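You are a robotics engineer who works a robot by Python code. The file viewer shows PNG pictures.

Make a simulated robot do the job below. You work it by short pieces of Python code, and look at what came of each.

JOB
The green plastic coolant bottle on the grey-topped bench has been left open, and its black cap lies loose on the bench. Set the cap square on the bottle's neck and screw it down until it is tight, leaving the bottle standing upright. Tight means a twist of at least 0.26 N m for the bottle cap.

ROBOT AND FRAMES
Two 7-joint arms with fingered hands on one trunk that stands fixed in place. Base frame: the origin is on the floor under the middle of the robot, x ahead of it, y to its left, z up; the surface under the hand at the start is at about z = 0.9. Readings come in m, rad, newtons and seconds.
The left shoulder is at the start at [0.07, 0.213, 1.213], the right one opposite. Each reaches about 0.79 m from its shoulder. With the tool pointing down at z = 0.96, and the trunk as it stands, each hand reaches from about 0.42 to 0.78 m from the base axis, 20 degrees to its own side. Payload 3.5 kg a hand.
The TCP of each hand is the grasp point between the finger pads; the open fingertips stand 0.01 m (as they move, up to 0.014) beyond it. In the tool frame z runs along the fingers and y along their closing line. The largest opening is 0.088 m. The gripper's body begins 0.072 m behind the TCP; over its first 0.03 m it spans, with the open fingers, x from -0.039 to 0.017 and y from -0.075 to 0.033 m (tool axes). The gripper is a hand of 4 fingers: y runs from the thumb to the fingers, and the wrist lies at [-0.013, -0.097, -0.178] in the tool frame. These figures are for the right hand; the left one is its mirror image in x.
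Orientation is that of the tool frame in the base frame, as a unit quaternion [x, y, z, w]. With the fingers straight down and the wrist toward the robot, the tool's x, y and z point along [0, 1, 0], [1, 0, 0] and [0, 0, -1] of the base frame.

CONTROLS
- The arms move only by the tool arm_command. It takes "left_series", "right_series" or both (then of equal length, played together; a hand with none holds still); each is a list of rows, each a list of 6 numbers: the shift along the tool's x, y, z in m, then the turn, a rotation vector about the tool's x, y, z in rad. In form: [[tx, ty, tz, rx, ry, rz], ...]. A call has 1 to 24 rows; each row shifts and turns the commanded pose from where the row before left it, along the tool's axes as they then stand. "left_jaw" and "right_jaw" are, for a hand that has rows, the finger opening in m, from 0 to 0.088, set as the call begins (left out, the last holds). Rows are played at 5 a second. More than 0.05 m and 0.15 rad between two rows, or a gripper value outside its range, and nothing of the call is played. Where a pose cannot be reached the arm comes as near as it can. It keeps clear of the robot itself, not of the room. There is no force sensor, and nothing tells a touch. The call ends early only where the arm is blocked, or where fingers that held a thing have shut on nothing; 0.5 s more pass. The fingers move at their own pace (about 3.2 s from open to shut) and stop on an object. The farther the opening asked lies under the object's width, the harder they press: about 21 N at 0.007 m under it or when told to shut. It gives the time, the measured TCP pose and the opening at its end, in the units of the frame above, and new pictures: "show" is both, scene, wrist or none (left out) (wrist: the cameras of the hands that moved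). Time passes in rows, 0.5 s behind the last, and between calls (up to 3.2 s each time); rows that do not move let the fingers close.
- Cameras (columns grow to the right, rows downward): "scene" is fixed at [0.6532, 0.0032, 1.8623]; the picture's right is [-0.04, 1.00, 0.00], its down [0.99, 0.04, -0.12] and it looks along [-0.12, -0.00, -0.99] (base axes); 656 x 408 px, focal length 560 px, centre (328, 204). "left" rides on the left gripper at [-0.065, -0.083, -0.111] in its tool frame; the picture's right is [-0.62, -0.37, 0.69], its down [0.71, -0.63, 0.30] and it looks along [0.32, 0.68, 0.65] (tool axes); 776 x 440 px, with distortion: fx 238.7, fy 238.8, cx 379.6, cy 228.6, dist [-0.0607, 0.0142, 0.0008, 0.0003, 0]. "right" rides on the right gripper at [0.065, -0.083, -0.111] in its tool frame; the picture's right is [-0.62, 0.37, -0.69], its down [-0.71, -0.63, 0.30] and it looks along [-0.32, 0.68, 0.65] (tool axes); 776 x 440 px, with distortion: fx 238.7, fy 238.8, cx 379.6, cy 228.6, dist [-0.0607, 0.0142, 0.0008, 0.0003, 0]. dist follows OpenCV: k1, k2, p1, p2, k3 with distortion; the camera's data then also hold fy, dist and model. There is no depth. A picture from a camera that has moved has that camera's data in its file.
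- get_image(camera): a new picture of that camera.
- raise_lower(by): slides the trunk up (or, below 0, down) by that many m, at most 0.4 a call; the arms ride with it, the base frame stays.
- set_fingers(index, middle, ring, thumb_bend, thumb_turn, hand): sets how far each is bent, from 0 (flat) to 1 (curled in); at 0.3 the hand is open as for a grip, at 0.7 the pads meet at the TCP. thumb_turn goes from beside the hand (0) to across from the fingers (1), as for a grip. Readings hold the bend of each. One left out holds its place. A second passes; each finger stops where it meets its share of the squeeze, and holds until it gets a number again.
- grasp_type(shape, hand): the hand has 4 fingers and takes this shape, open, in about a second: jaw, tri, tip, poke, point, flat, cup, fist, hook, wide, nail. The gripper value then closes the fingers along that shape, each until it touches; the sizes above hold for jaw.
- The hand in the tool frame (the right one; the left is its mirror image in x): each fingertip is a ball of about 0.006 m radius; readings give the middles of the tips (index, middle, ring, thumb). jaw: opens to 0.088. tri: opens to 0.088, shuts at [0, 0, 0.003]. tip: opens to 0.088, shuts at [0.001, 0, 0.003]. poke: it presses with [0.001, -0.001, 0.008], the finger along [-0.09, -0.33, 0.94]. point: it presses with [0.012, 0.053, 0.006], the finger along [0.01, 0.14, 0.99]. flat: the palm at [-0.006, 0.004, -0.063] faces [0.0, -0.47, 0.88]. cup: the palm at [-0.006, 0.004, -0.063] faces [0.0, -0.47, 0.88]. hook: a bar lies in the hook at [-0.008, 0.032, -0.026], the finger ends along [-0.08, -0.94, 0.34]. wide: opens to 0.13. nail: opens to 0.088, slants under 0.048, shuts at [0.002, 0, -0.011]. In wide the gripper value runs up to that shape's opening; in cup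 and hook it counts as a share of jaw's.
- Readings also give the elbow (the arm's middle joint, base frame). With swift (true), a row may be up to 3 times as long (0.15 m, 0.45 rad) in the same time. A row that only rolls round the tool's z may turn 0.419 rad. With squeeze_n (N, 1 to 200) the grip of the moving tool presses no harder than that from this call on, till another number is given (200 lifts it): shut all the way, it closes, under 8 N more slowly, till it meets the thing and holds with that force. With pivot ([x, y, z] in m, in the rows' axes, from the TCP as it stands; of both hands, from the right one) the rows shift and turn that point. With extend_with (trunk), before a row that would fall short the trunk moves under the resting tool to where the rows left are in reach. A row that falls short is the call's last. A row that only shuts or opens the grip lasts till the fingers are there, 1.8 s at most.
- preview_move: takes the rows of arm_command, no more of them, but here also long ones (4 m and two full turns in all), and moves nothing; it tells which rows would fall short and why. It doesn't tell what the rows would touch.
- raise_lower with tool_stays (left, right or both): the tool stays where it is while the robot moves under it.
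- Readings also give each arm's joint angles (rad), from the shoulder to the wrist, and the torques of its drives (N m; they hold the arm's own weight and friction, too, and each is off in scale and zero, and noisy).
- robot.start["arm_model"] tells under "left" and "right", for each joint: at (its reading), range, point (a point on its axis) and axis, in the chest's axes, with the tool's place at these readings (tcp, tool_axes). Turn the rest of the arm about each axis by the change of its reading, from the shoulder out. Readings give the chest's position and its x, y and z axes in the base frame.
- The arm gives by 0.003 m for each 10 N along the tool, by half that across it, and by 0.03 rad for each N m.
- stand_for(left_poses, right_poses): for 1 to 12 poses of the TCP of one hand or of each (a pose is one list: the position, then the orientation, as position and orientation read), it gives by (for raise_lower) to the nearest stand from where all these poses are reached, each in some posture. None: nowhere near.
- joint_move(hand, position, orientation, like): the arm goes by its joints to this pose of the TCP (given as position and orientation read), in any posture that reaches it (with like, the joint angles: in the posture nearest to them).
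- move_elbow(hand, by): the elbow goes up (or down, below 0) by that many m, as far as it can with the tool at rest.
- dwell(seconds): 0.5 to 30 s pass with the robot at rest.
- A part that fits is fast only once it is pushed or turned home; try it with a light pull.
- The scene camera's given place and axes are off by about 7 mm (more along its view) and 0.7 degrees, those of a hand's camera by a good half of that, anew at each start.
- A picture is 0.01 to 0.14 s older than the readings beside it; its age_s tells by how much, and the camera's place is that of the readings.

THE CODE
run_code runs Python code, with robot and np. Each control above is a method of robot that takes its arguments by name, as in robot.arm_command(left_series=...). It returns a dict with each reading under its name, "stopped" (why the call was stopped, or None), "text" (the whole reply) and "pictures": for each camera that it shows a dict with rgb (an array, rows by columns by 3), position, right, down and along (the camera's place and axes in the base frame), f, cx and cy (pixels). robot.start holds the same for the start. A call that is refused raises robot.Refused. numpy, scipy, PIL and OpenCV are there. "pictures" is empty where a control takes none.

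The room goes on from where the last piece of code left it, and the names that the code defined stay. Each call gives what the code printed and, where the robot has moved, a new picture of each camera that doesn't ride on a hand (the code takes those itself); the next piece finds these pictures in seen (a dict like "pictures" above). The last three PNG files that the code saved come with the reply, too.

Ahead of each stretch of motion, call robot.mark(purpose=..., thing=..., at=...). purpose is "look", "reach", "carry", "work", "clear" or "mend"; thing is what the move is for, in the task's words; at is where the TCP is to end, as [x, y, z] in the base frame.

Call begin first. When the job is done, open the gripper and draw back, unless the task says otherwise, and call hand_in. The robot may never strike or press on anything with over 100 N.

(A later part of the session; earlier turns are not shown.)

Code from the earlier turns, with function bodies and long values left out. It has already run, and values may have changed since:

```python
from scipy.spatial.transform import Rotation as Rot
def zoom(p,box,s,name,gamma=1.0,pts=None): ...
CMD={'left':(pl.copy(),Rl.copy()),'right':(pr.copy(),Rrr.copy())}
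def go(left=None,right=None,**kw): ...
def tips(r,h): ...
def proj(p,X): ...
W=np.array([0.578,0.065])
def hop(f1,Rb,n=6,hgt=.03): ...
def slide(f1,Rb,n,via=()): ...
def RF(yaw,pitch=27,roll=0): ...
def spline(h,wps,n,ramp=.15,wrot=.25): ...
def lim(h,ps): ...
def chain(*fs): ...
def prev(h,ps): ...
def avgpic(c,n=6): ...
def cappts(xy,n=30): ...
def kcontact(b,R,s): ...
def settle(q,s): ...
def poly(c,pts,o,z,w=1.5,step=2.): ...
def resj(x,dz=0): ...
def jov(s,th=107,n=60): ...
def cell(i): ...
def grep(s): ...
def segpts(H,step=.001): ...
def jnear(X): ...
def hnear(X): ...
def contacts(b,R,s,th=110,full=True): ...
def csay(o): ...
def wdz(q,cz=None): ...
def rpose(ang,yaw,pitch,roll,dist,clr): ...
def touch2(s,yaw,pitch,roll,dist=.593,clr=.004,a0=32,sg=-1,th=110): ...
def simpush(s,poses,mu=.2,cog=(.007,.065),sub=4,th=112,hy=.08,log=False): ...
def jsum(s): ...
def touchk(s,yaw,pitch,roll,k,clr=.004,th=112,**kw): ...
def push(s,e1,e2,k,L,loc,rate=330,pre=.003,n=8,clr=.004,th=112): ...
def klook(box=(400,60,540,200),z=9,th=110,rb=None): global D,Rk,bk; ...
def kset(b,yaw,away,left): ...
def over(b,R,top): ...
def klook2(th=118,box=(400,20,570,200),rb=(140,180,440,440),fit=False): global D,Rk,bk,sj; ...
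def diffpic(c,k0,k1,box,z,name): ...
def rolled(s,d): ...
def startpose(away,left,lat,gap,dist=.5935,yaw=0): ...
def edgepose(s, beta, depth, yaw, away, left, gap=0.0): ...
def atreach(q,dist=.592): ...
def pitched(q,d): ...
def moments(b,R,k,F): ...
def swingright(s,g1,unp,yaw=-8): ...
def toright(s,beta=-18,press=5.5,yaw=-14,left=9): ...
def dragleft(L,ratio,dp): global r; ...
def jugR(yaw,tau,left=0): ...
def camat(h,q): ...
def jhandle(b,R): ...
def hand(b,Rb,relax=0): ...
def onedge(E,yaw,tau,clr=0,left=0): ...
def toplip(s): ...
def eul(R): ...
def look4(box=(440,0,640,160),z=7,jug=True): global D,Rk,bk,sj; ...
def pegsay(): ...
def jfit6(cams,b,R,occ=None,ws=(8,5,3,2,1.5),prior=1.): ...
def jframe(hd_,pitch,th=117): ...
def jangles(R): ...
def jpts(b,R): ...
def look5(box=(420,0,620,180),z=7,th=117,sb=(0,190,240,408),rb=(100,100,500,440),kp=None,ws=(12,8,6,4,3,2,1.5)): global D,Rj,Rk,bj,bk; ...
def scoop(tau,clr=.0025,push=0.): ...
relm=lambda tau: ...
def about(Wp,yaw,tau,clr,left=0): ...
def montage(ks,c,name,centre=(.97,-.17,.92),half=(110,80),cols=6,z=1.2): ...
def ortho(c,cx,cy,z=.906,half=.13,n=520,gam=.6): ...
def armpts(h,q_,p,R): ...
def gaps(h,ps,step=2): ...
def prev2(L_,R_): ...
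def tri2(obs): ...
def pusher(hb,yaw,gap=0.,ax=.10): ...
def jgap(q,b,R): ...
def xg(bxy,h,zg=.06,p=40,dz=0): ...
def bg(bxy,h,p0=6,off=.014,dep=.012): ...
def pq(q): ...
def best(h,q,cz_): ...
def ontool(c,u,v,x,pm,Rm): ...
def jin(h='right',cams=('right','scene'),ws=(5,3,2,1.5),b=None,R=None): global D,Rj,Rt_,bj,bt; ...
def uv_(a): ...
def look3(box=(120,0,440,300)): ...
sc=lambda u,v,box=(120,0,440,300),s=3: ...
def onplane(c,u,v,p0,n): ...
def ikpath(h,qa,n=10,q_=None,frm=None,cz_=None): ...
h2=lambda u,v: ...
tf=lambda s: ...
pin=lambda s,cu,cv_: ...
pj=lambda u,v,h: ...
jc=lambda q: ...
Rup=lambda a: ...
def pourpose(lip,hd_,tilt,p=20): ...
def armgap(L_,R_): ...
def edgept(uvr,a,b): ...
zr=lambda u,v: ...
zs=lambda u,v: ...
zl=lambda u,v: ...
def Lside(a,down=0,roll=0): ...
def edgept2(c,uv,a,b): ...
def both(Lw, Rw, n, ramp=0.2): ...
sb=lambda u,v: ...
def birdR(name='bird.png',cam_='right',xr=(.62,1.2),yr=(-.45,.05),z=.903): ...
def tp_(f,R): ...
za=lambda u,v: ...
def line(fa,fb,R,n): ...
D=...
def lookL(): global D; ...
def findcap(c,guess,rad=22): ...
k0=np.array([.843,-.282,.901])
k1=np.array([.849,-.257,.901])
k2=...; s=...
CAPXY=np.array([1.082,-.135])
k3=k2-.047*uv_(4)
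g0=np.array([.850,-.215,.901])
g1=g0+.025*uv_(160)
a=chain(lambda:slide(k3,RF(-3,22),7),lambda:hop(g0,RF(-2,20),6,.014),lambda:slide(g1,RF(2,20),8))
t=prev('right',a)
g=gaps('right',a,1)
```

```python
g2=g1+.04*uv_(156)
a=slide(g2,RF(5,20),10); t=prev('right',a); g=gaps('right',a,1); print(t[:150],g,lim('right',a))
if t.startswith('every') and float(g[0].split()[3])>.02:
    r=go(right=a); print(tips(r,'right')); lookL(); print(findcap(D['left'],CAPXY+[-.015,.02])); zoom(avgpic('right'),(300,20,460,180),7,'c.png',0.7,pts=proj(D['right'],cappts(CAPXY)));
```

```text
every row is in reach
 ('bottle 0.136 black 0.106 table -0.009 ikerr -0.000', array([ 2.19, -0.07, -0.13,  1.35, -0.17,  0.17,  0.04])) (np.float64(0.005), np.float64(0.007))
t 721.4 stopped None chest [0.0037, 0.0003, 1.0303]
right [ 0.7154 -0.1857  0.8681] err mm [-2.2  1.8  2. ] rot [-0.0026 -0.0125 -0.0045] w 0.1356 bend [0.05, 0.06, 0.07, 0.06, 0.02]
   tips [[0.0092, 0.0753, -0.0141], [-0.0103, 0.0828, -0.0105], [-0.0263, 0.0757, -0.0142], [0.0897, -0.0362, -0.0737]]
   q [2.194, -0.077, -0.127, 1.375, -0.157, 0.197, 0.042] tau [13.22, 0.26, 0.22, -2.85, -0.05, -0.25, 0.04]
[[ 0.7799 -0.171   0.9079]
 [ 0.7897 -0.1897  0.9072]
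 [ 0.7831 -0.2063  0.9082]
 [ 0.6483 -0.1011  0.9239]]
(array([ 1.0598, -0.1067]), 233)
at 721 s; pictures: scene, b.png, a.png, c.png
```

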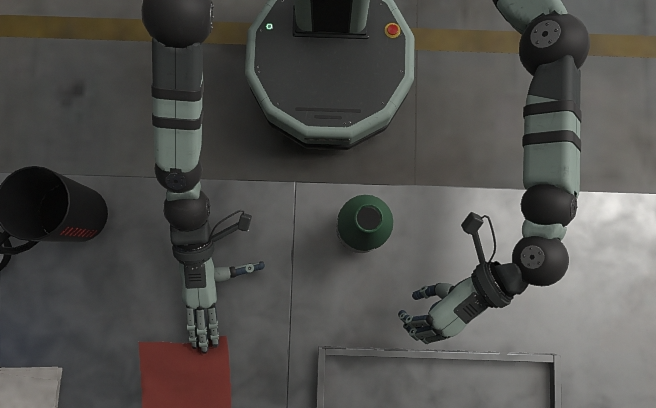

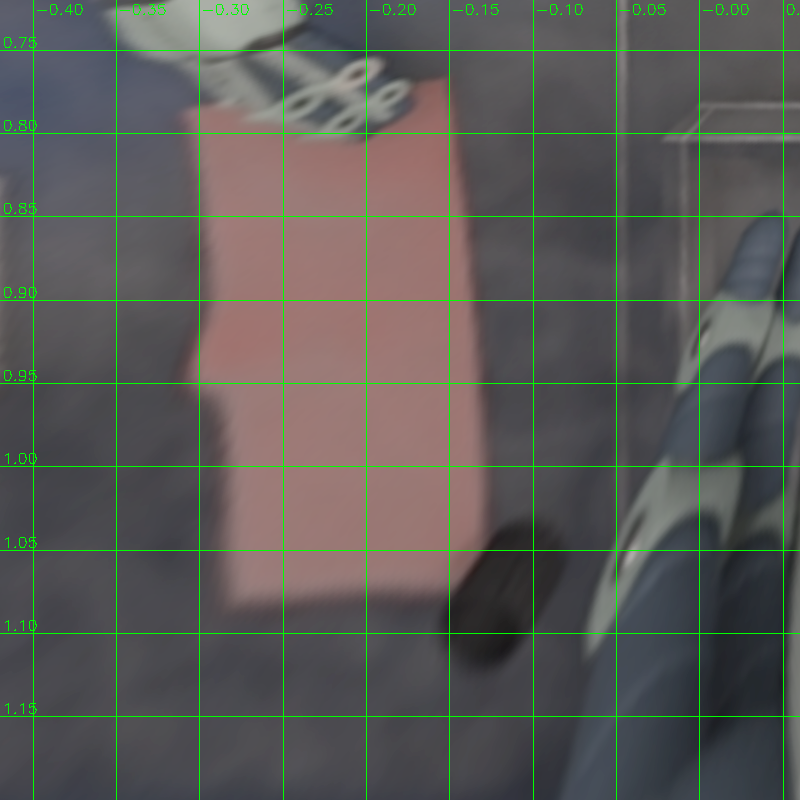

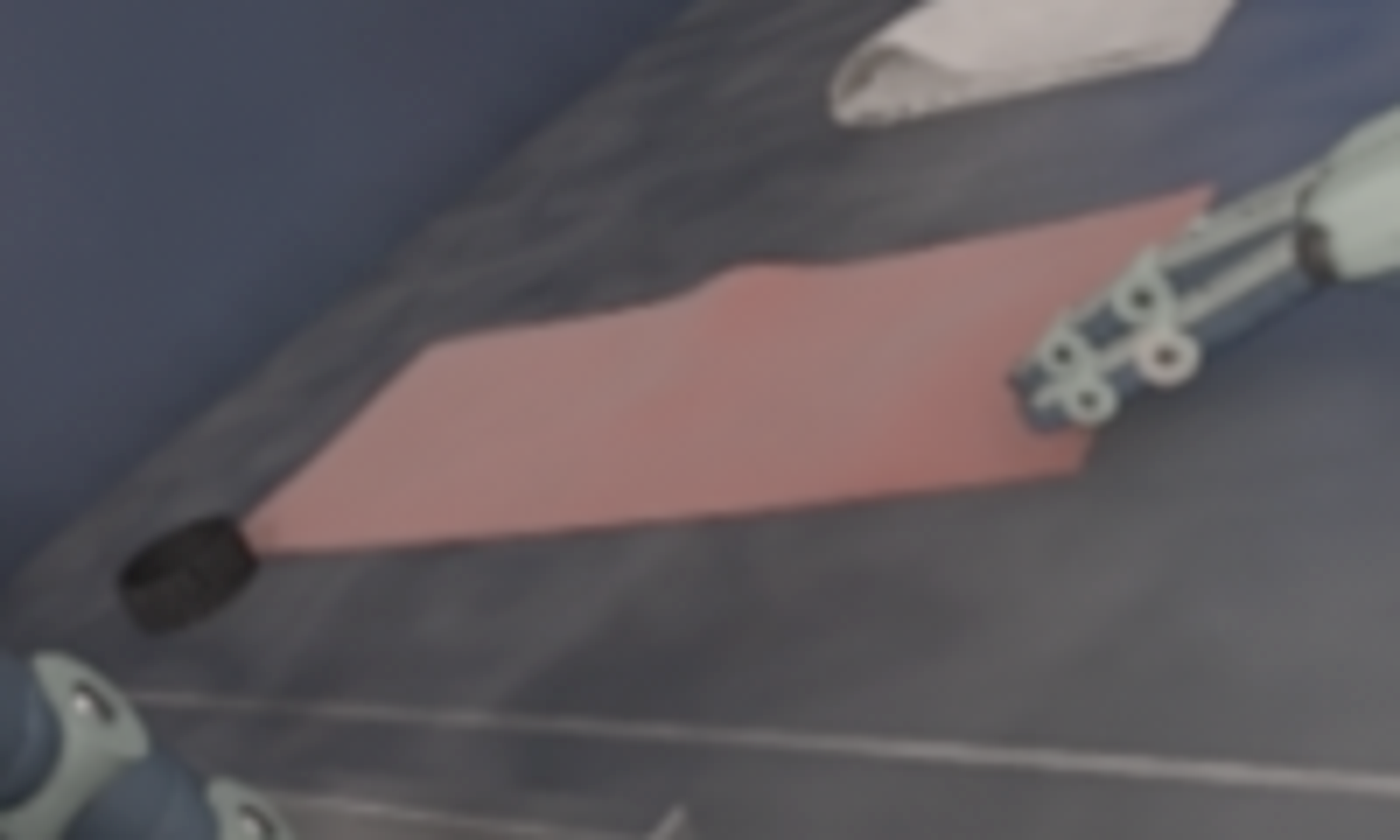

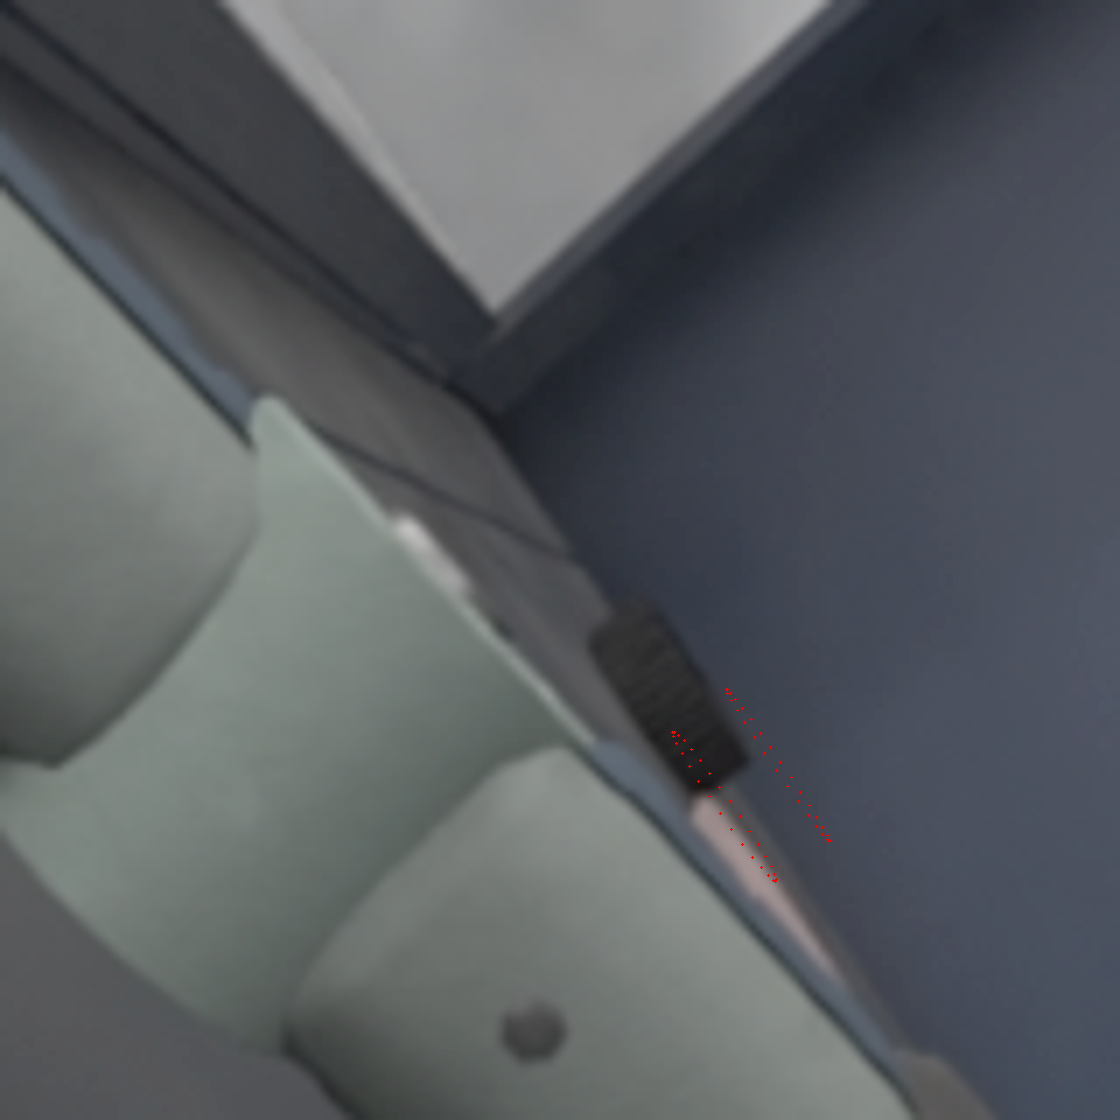

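```python
g3=g2+.02*uv_(160); g4=g3+[-.001,-.004,0]
k0=np.array([.769,-.222,.901])
a=chain(lambda:slide(g3,RF(5,20),6),lambda:slide(g4,RF(0,20),4),lambda:hop(k0,RF(0,20),5,.014)); t=prev('right',a); g=gaps('right',a,1); print(t[:150],g,lim('right',a))
if t.startswith('every') and float(g[0].split()[3])>.02:
    r=go(right=a); print(tips(r,'right')); lookL(); CAPXY=findcap(D['left'],CAPXY+[-.03,.035])[0]; print(CAPXY); zoom(avgpic('right'),(300,20,460,180),7,'c.png',0.7,pts=proj(D['right'],cappts(CAPXY)));
```

```text
every row is in reach
 ('bottle 0.116 black 0.103 table -0.009 ikerr -0.000', array([ 2.25, -0.07, -0.14,  1.49, -0.12,  0.23,  0.08])) (np.float64(0.015), np.float64(0.027))
t 724.8 stopped None chest [0.0033, 0.0006, 1.0304]
right [ 0.6962 -0.2117  0.8688] err mm [-1.   1.3  2.7] rot [-0.0016 -0.008   0.0011] w 0.1353 bend [0.05, 0.06, 0.08, 0.06, 0.02]
   tips [[0.0092, 0.0753, -0.0141], [-0.0079, 0.0827, -0.0111], [-0.0256, 0.0753, -0.0129], [0.0897, -0.0362, -0.0737]]
   q [2.257, -0.065, -0.133, 1.508, -0.108, 0.26, 0.075] tau [11.92, 1.4, -0.32, -3.18, 0.28, -0.1, 0.03]
[[ 0.7618 -0.2024  0.9083]
 [ 0.7698 -0.2195  0.9081]
 [ 0.7623 -0.2372  0.9072]
 [ 0.6364 -0.122   0.9251]]
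[ 1.0511 -0.0946]
at 725 s; pictures: scene, b.png, a.png, c.png
```

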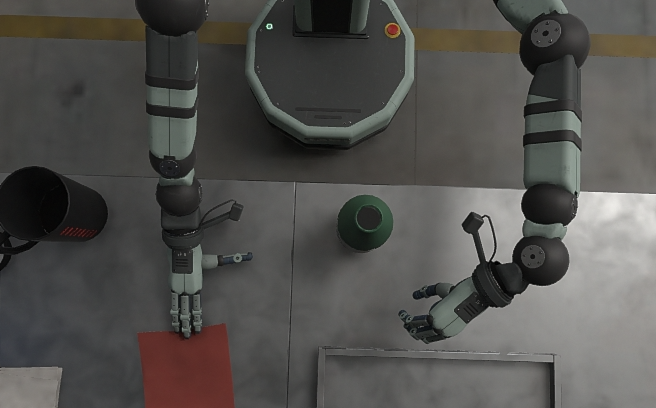

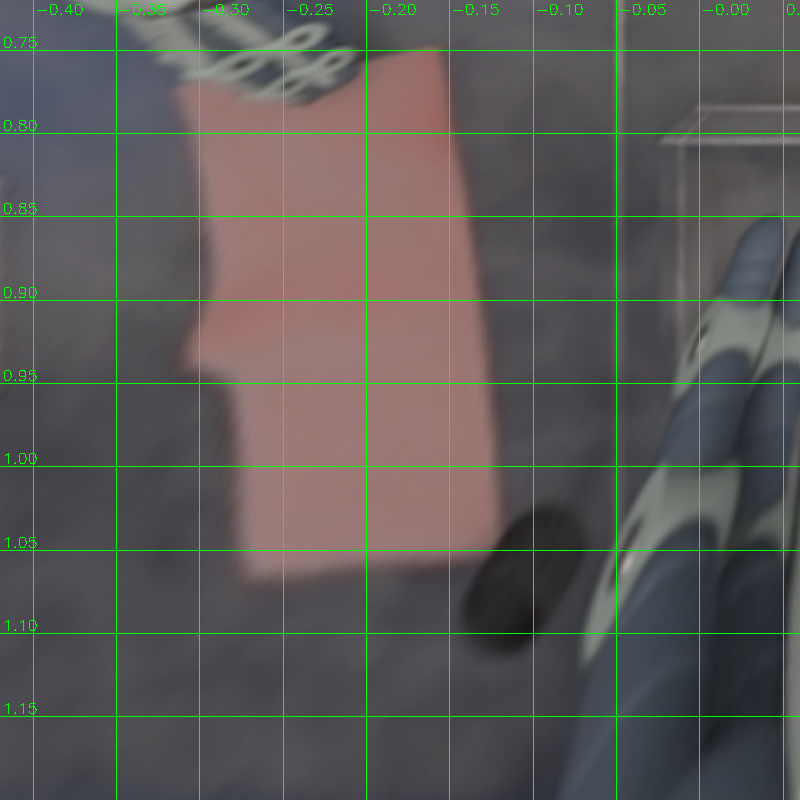

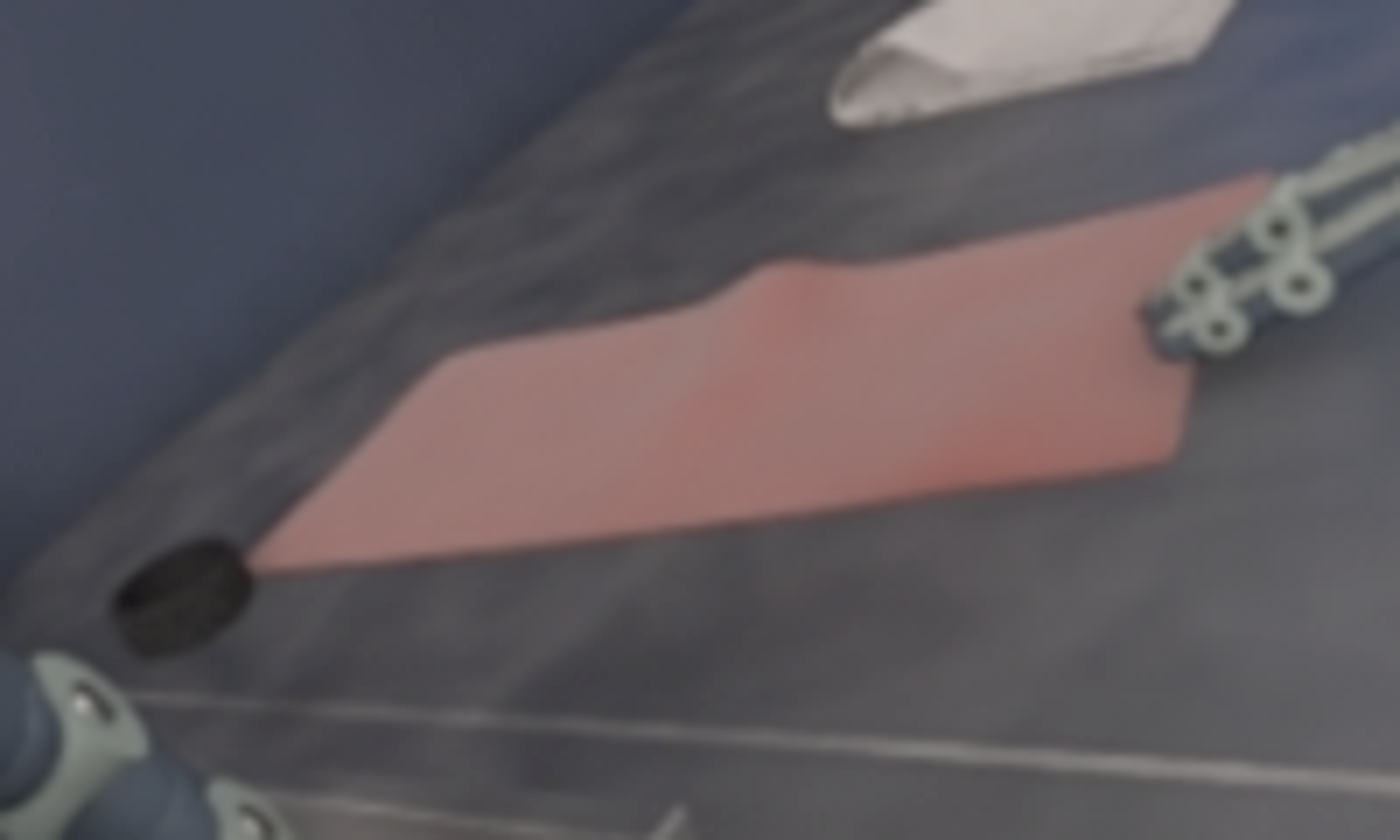

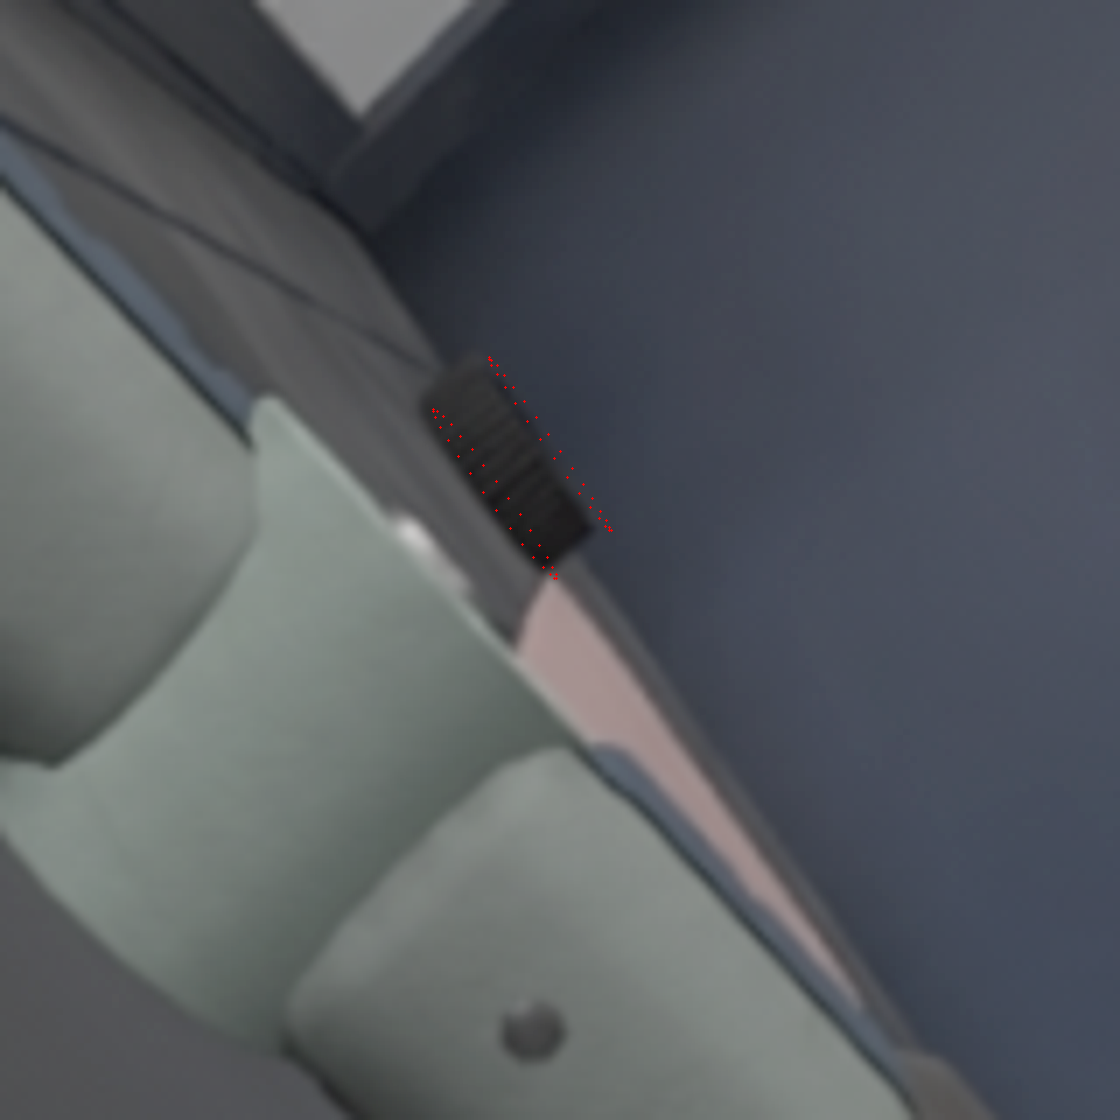

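```python
k1=k0+.065*uv_(2)
a=line(k0,k1,RF(0,20),20); t=prev('right',a); print(t[:150])
if t.startswith('every'):
    r=go(right=a); print(tips(r,'right')); lookL(); CAPXY=findcap(D['left'],CAPXY)[0]; print(CAPXY); zoom(avgpic('right'),(300,20,460,180),7,'c.png',0.7);
```

```text
every row is in reach

t 729.1 stopped None chest [0.0034, 0.0004, 1.0303]
right [ 0.7608 -0.2122  0.8687] err mm [-1.4 -1.5  2.6] rot [-0.0014 -0.0166 -0.0002] w 0.1357 bend [0.05, 0.06, 0.08, 0.06, 0.02]
   tips [[0.0092, 0.0753, -0.0141], [-0.0088, 0.0829, -0.0105], [-0.0256, 0.0753, -0.0129], [0.0897, -0.0362, -0.0737]]
   q [2.054, -0.038, -0.129, 1.084, -0.091, 0.044, 0.093] tau [13.51, 1.18, -0.01, -3.9, 0.15, -0.25, 0.06]
[[ 0.8261 -0.203   0.9088]
 [ 0.8345 -0.221   0.9082]
 [ 0.8265 -0.2378  0.9077]
 [ 0.7007 -0.1224  0.9245]]
[ 1.0506 -0.0944]
at 729 s; pictures: scene, b.png, a.png, c.png
```

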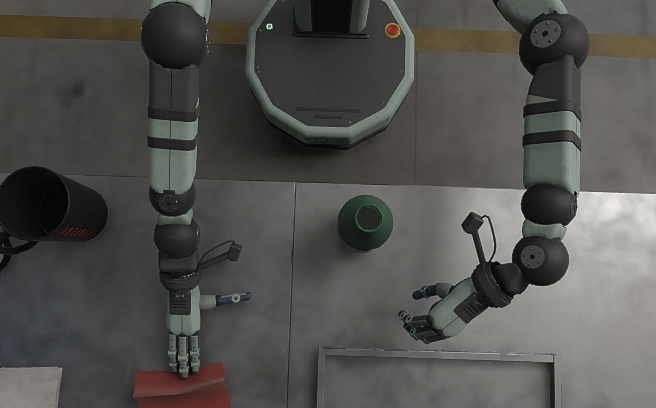

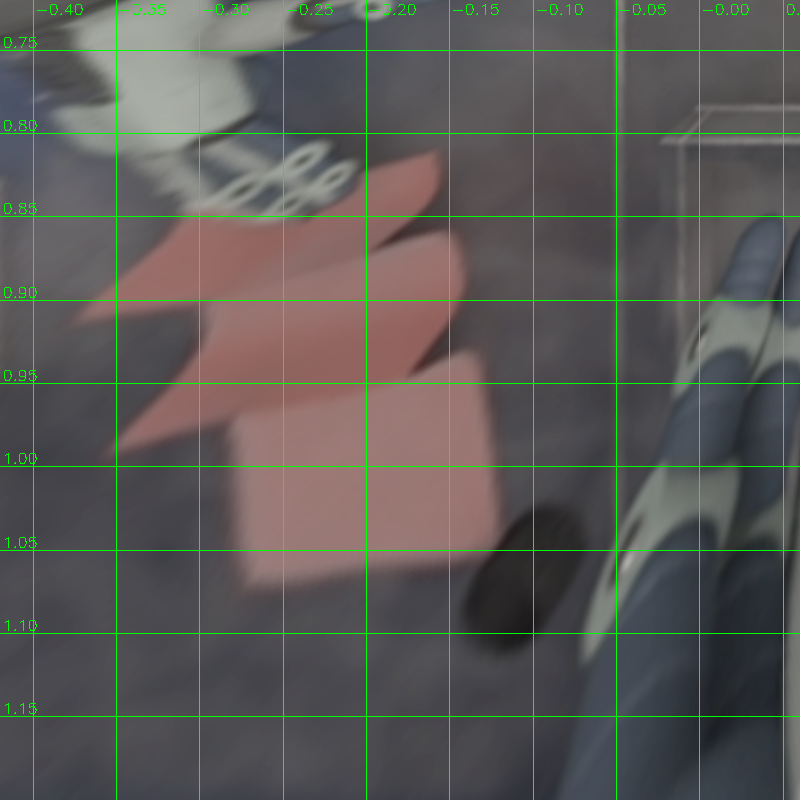

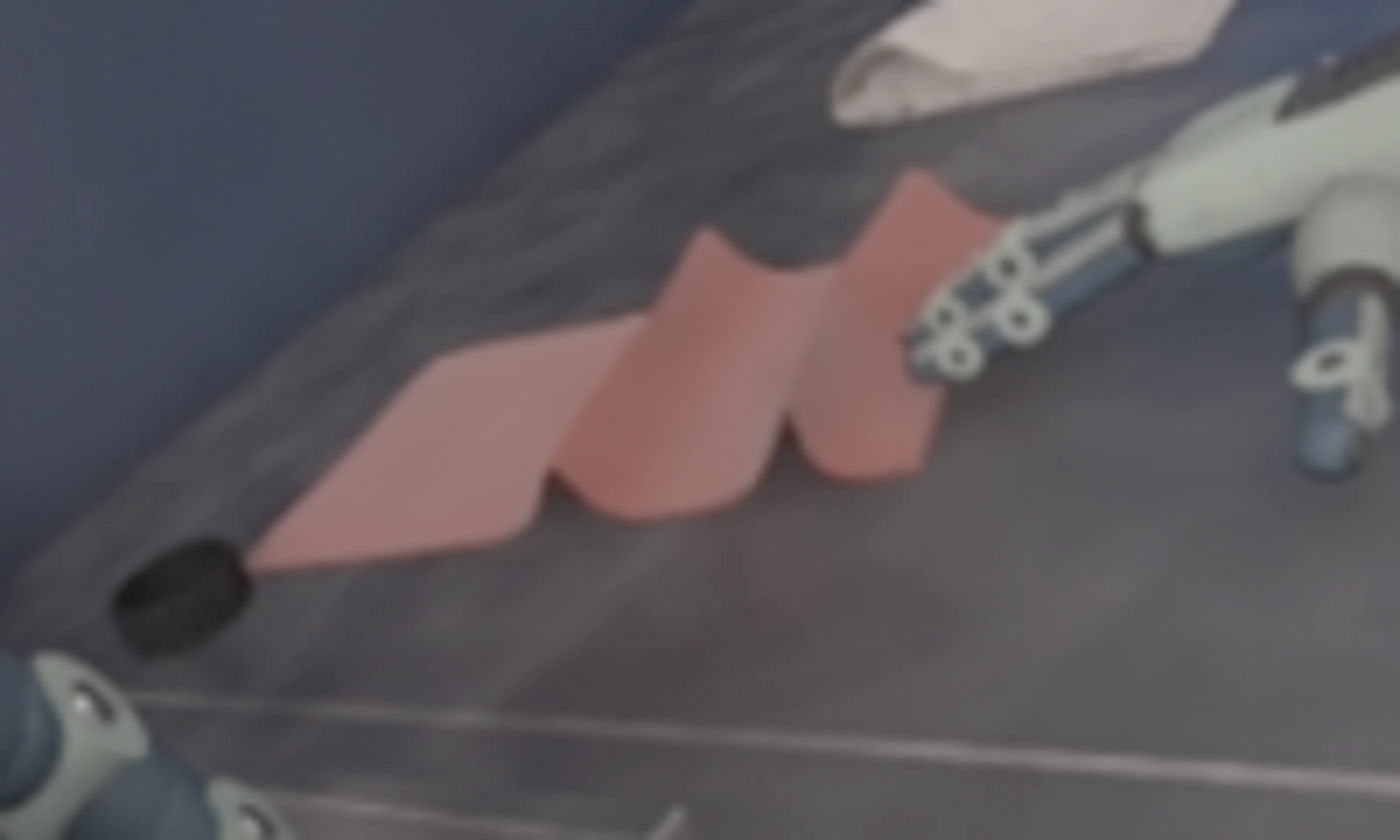

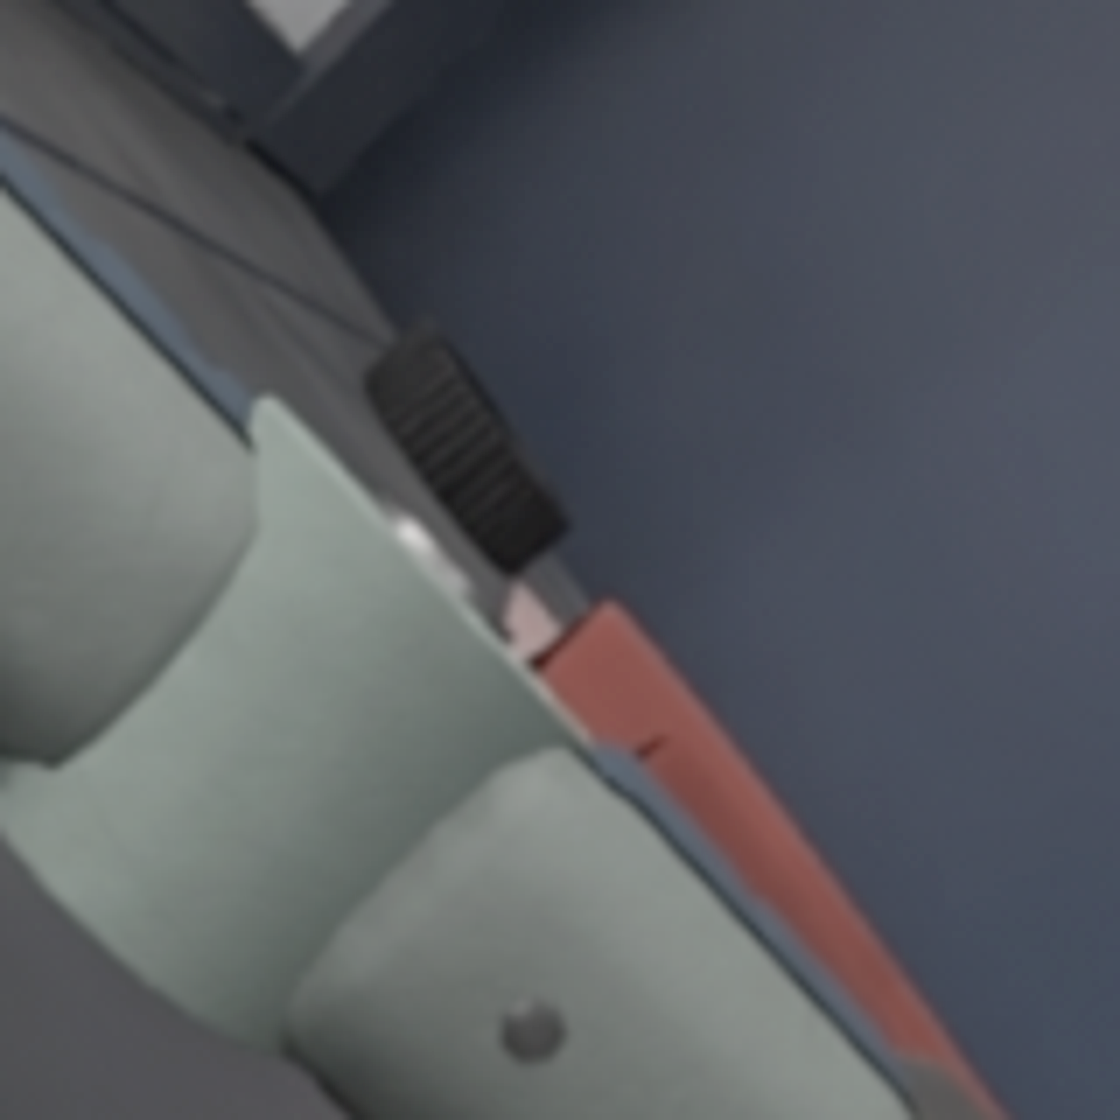

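```python
for s in (.059,.058,.057,.055):
    k2=k1+s*uv_(2); a=slide(k2,RF(-1,23),22); t=prev('right',a)
    if t.startswith('every'): break
print(s,t[:100])
if t.startswith('every'):
    r=go(right=a); print(tips(r,'right')); lookL(); CAPXY=findcap(D['left'],CAPXY)[0]; print(CAPXY); zoom(avgpic('right'),(300,20,460,180),7,'c.png',0.7);
```

```text
0.059 every row is in reach

t 733.7 stopped None chest [0.0038, 0.0005, 1.0324]
right [ 0.824  -0.2084  0.8658] err mm [ 0.8 -0.9  3.4] rot [-0.0058 -0.0102 -0.0039] w 0.1358 bend [0.05, 0.06, 0.07, 0.06, 0.02]
   tips [[0.0092, 0.0753, -0.0141], [-0.0088, 0.0829, -0.0105], [-0.0256, 0.0753, -0.0129], [0.0897, -0.0362, -0.0737]]
   q [1.599, 0.002, -0.117, 0.192, -0.042, -0.346, 0.119] tau [14.32, 1.35, 0.26, -4.05, 0.09, -0.26, 0.05]
[[ 0.8876 -0.2003  0.9088]
 [ 0.8956 -0.2185  0.9087]
 [ 0.8873 -0.2351  0.9079]
 [ 0.7633 -0.1171  0.9183]]
[ 1.0463 -0.0905]
at 734 s; pictures: scene, b.png, a.png, c.png
```

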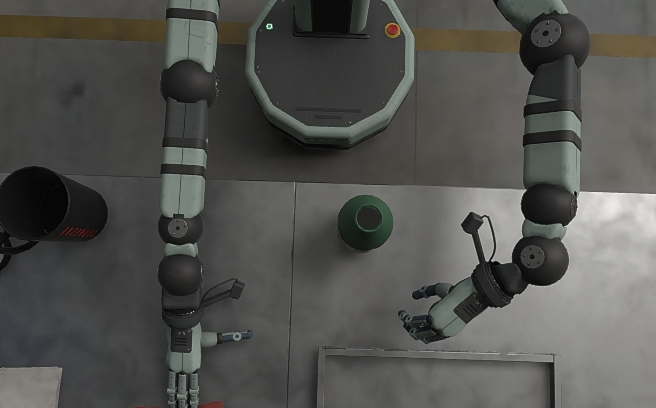

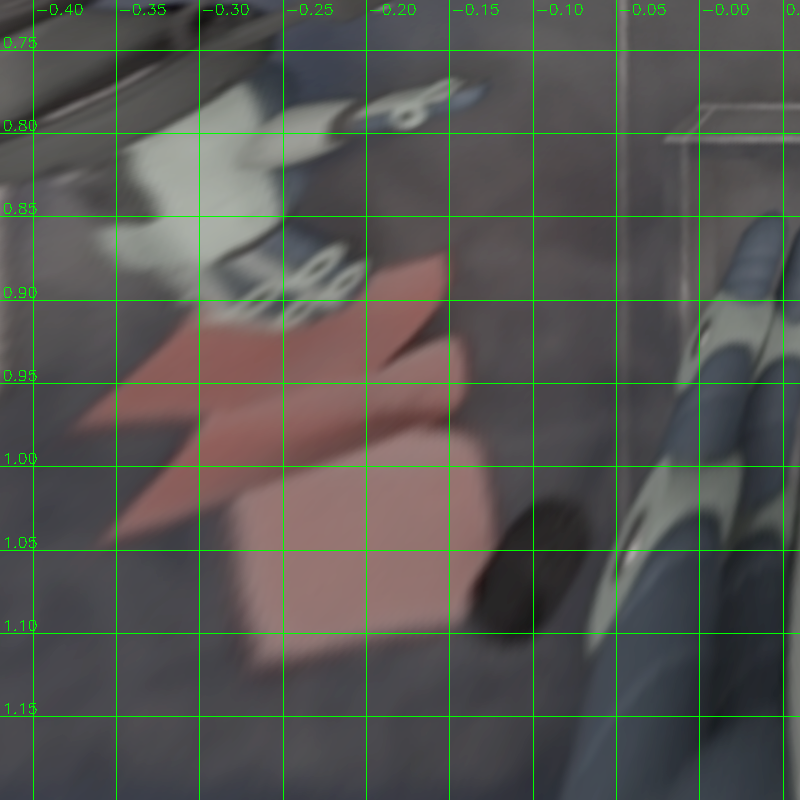

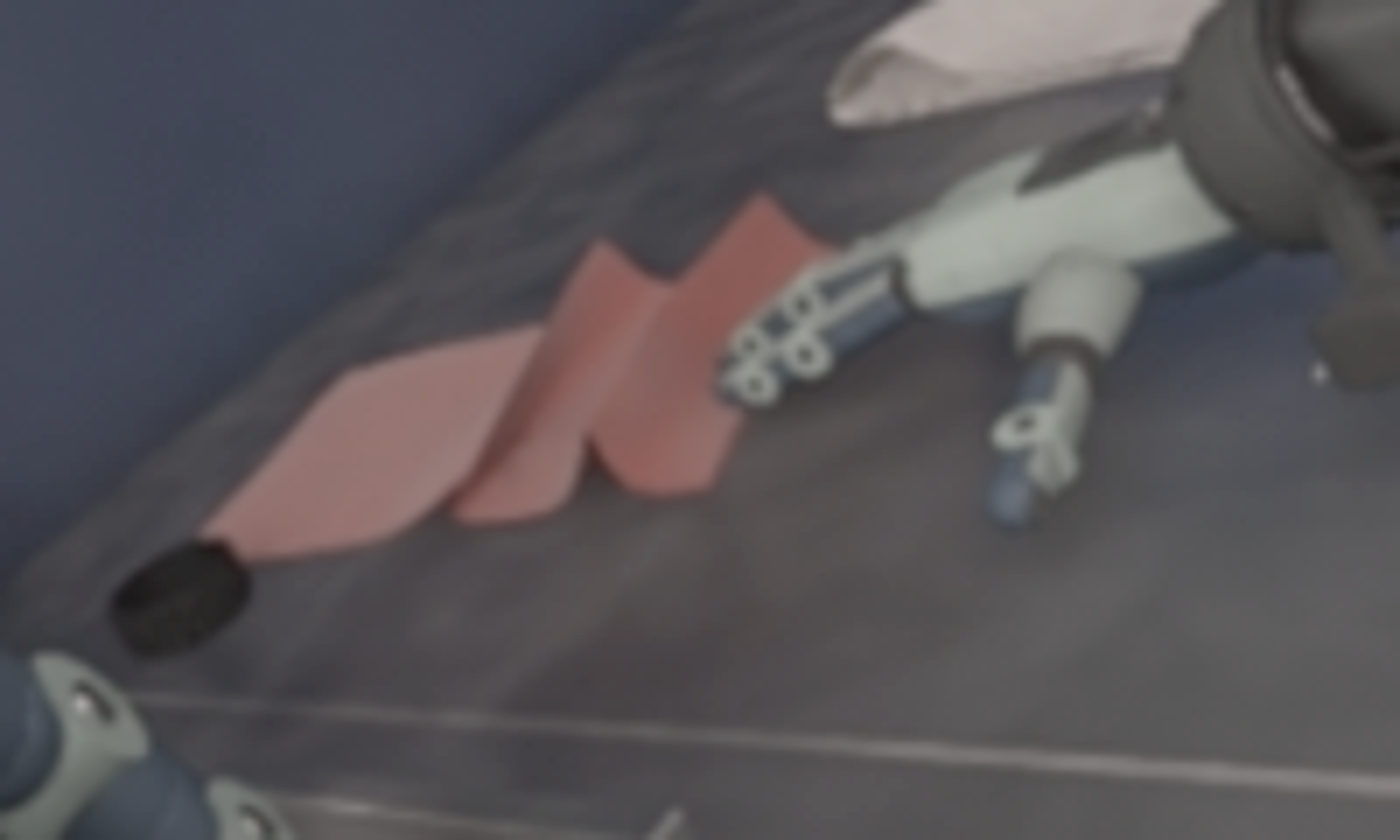

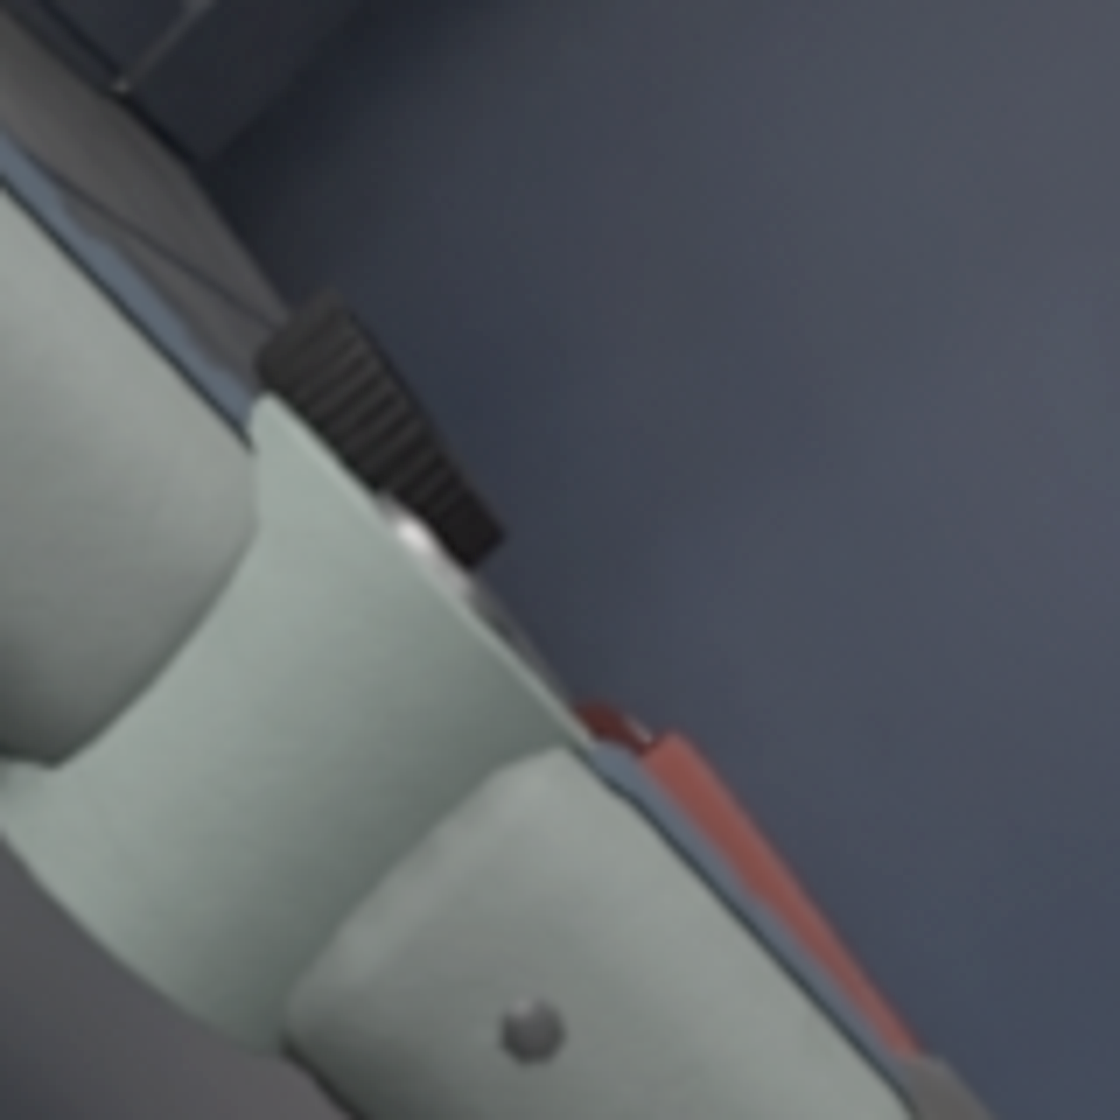

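```python
k3=np.array([.821,-.230,.901]); g0=np.array([.820,-.190,.901]); g1=g0+.05*uv_(160)
a=chain(lambda:slide(k3,RF(-1,21),8),lambda:hop(g0,RF(-1,20),5,.016),lambda:slide(g1,RF(5,20),11)); t=prev('right',a); g=gaps('right',a[2:],1); print(t[:150],g,lim('right',a))
if t.startswith('every') and float(g[0].split()[3])>.02:
    r=go(right=a); print(tips(r,'right')); lookL(); CAPXY=findcap(D['left'],CAPXY+[-.01,.01],17)[0]; print(CAPXY); zoom(avgpic('right'),(300,20,460,180),7,'c.png',0.7);
```

```text
every row is in reach
 ('bottle 0.118 black 0.096 table -0.011 ikerr -0.000', array([ 2.23, -0.11, -0.1 ,  1.45, -0.14,  0.22,  0.06])) (np.float64(0.017), np.float64(0.012))
t 738.8 stopped None chest [0.0037, 0.0007, 1.0328]
right [ 0.7007 -0.1708  0.868 ] err mm [ 0.  -0.6  1.9] rot [-0.0085 -0.0156 -0.0027] w 0.1357 bend [0.05, 0.05, 0.07, 0.06, 0.02]
   tips [[0.0092, 0.0753, -0.0141], [-0.0088, 0.0829, -0.0105], [-0.0263, 0.0758, -0.0138], [0.0897, -0.0362, -0.0737]]
   q [2.239, -0.091, -0.07, 1.473, -0.105, 0.248, 0.031] tau [11.49, 1.4, -0.11, -2.74, -0.17, -0.31, -0.05]
[[ 0.765  -0.1557  0.9079]
 [ 0.7749 -0.173   0.9074]
 [ 0.7686 -0.1911  0.9081]
 [ 0.6332 -0.0859  0.9231]]
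[ 1.0382 -0.0826]
at 739 s; pictures: scene, b.png, a.png, c.png
```

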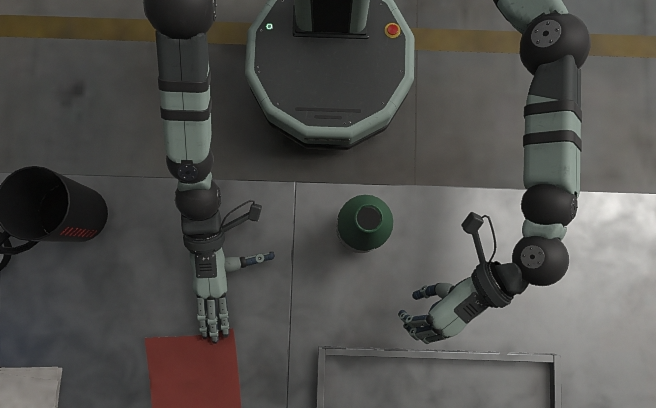

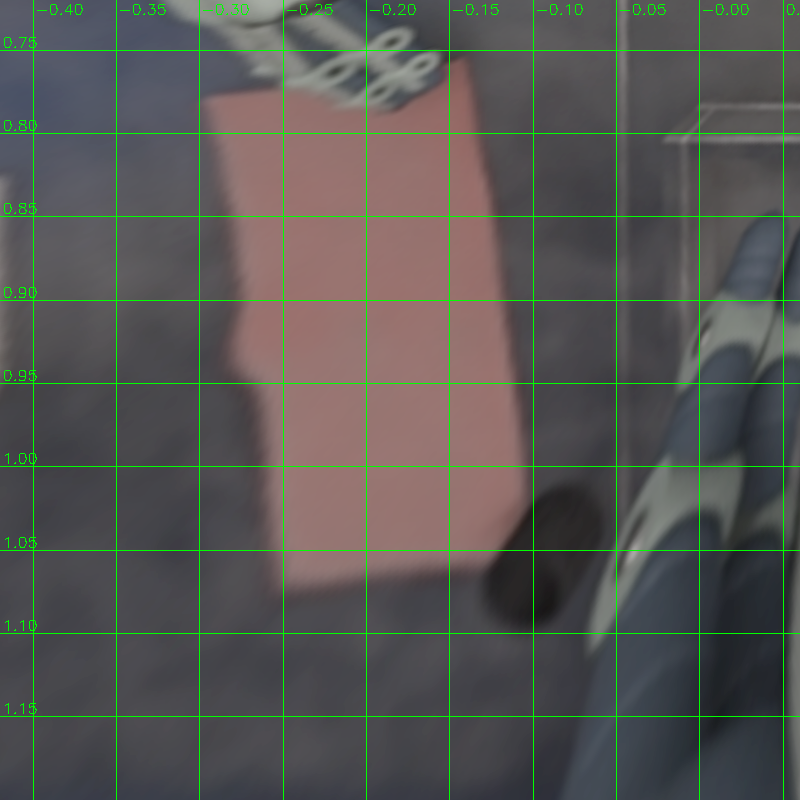

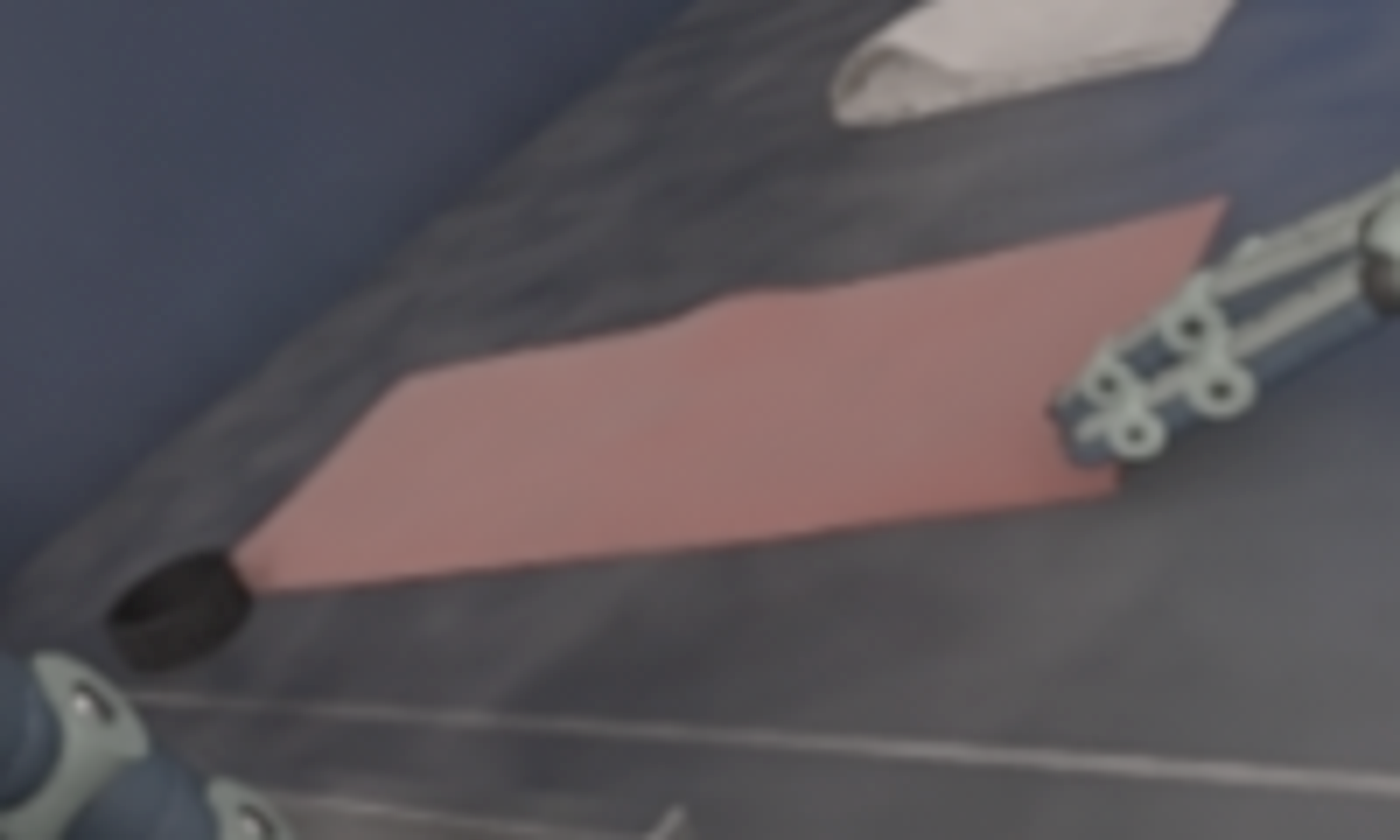

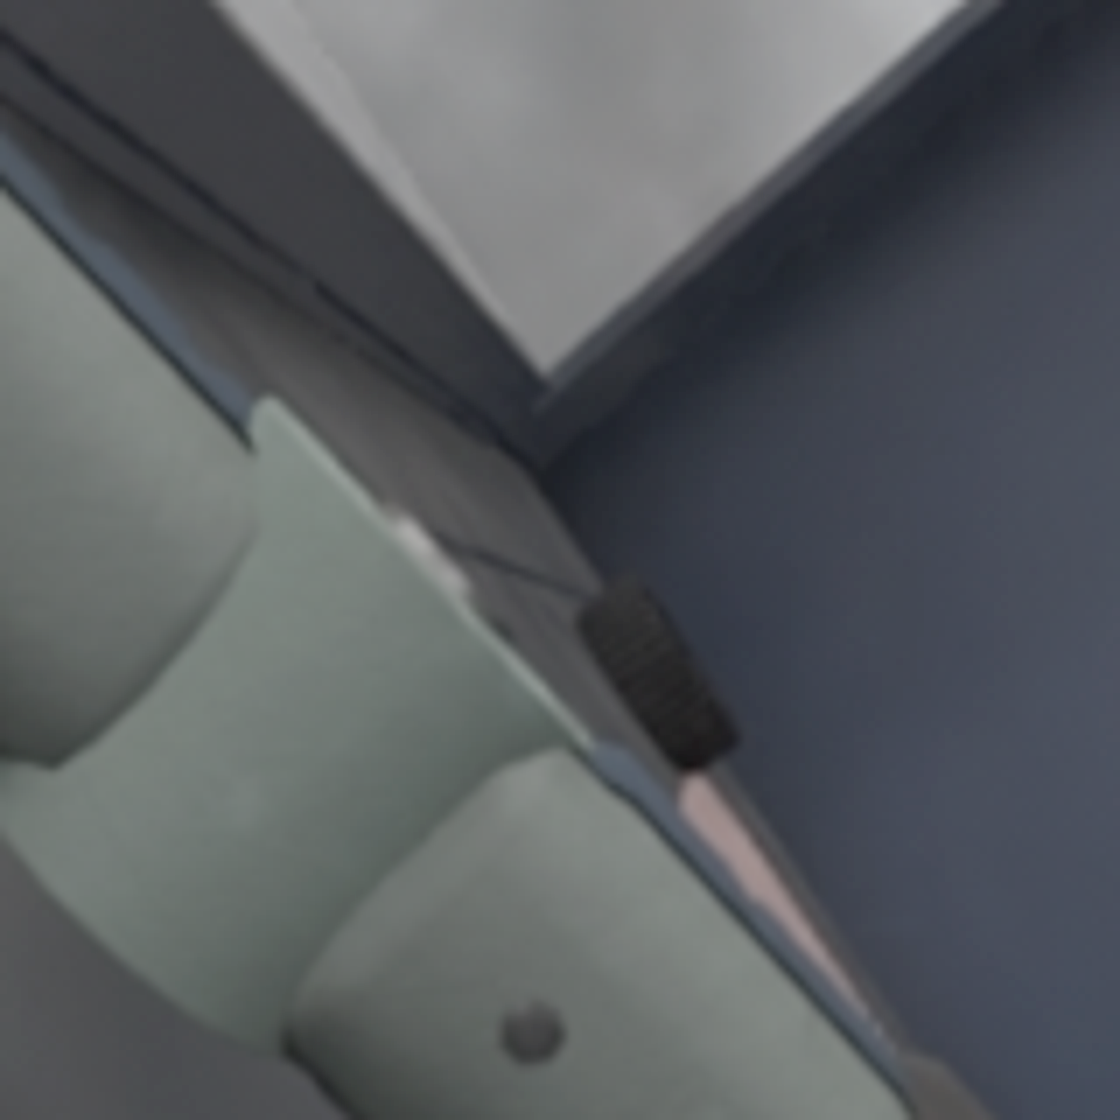

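```python
pl,Rl_=CMD['left']; cl=D['left']; Q=Rot.from_rotvec(np.radians(-17)*np.array(cl['right'])).as_matrix()
cp=np.array(cl['position']); WATCH2=(cp+[0,-.02,.04]+Q@(pl-cp),Q@Rl_)
c2=dict(cl,position=cp+[0,-.02,.04],right=Q@cl['right'],down=Q@cl['down'],along=Q@cl['along'])
print(WATCH2[0],proj(c2,np.array([[1.03,-.02,.91],[.9,-.02,.91],[1.1,-.1,.9],[.75,-.2,.9],[.75,-.05,.9]])))
L_=spline('left',[WATCH2],10,.3); g2=g1+.034*uv_(149); a=slide(g2,RF(9,20),10)
t=prev2(L_,a); print(t[:60],gaps('left',L_),gaps('right',a),armgap(L_,a)); print(np.hypot(*(WATCH2[0][:2]-W[:2])), a[-1][0]+a[-1][1]@[.0897,-.0362,-.0737])
```

```text
[0.6867 0.1542 1.0274] [[351.5518 161.5995]
 [393.278  170.245 ]
 [358.1133 139.5495]
 [526.2056 113.2318]
 [481.3402 176.8365]]
every row is in reach
left fingertips at the last pose, as n ('bottle 0.085 black 0.520 table 0.130 ikerr -0.000', array([ 2.13,  0.3 ,  0.67,  0.71,  0.22, -0.99, -0.58])) ('bottle 0.117 black 0.130 table -0.009 ikerr -0.000', array([ 2.3 , -0.09, -0.07,  1.6 , -0.19,  0.3 , -0.04])) 0.237
0.14061353032909862 [ 0.599  -0.0784  0.923 ]
at 739 s; pictures: scene
```

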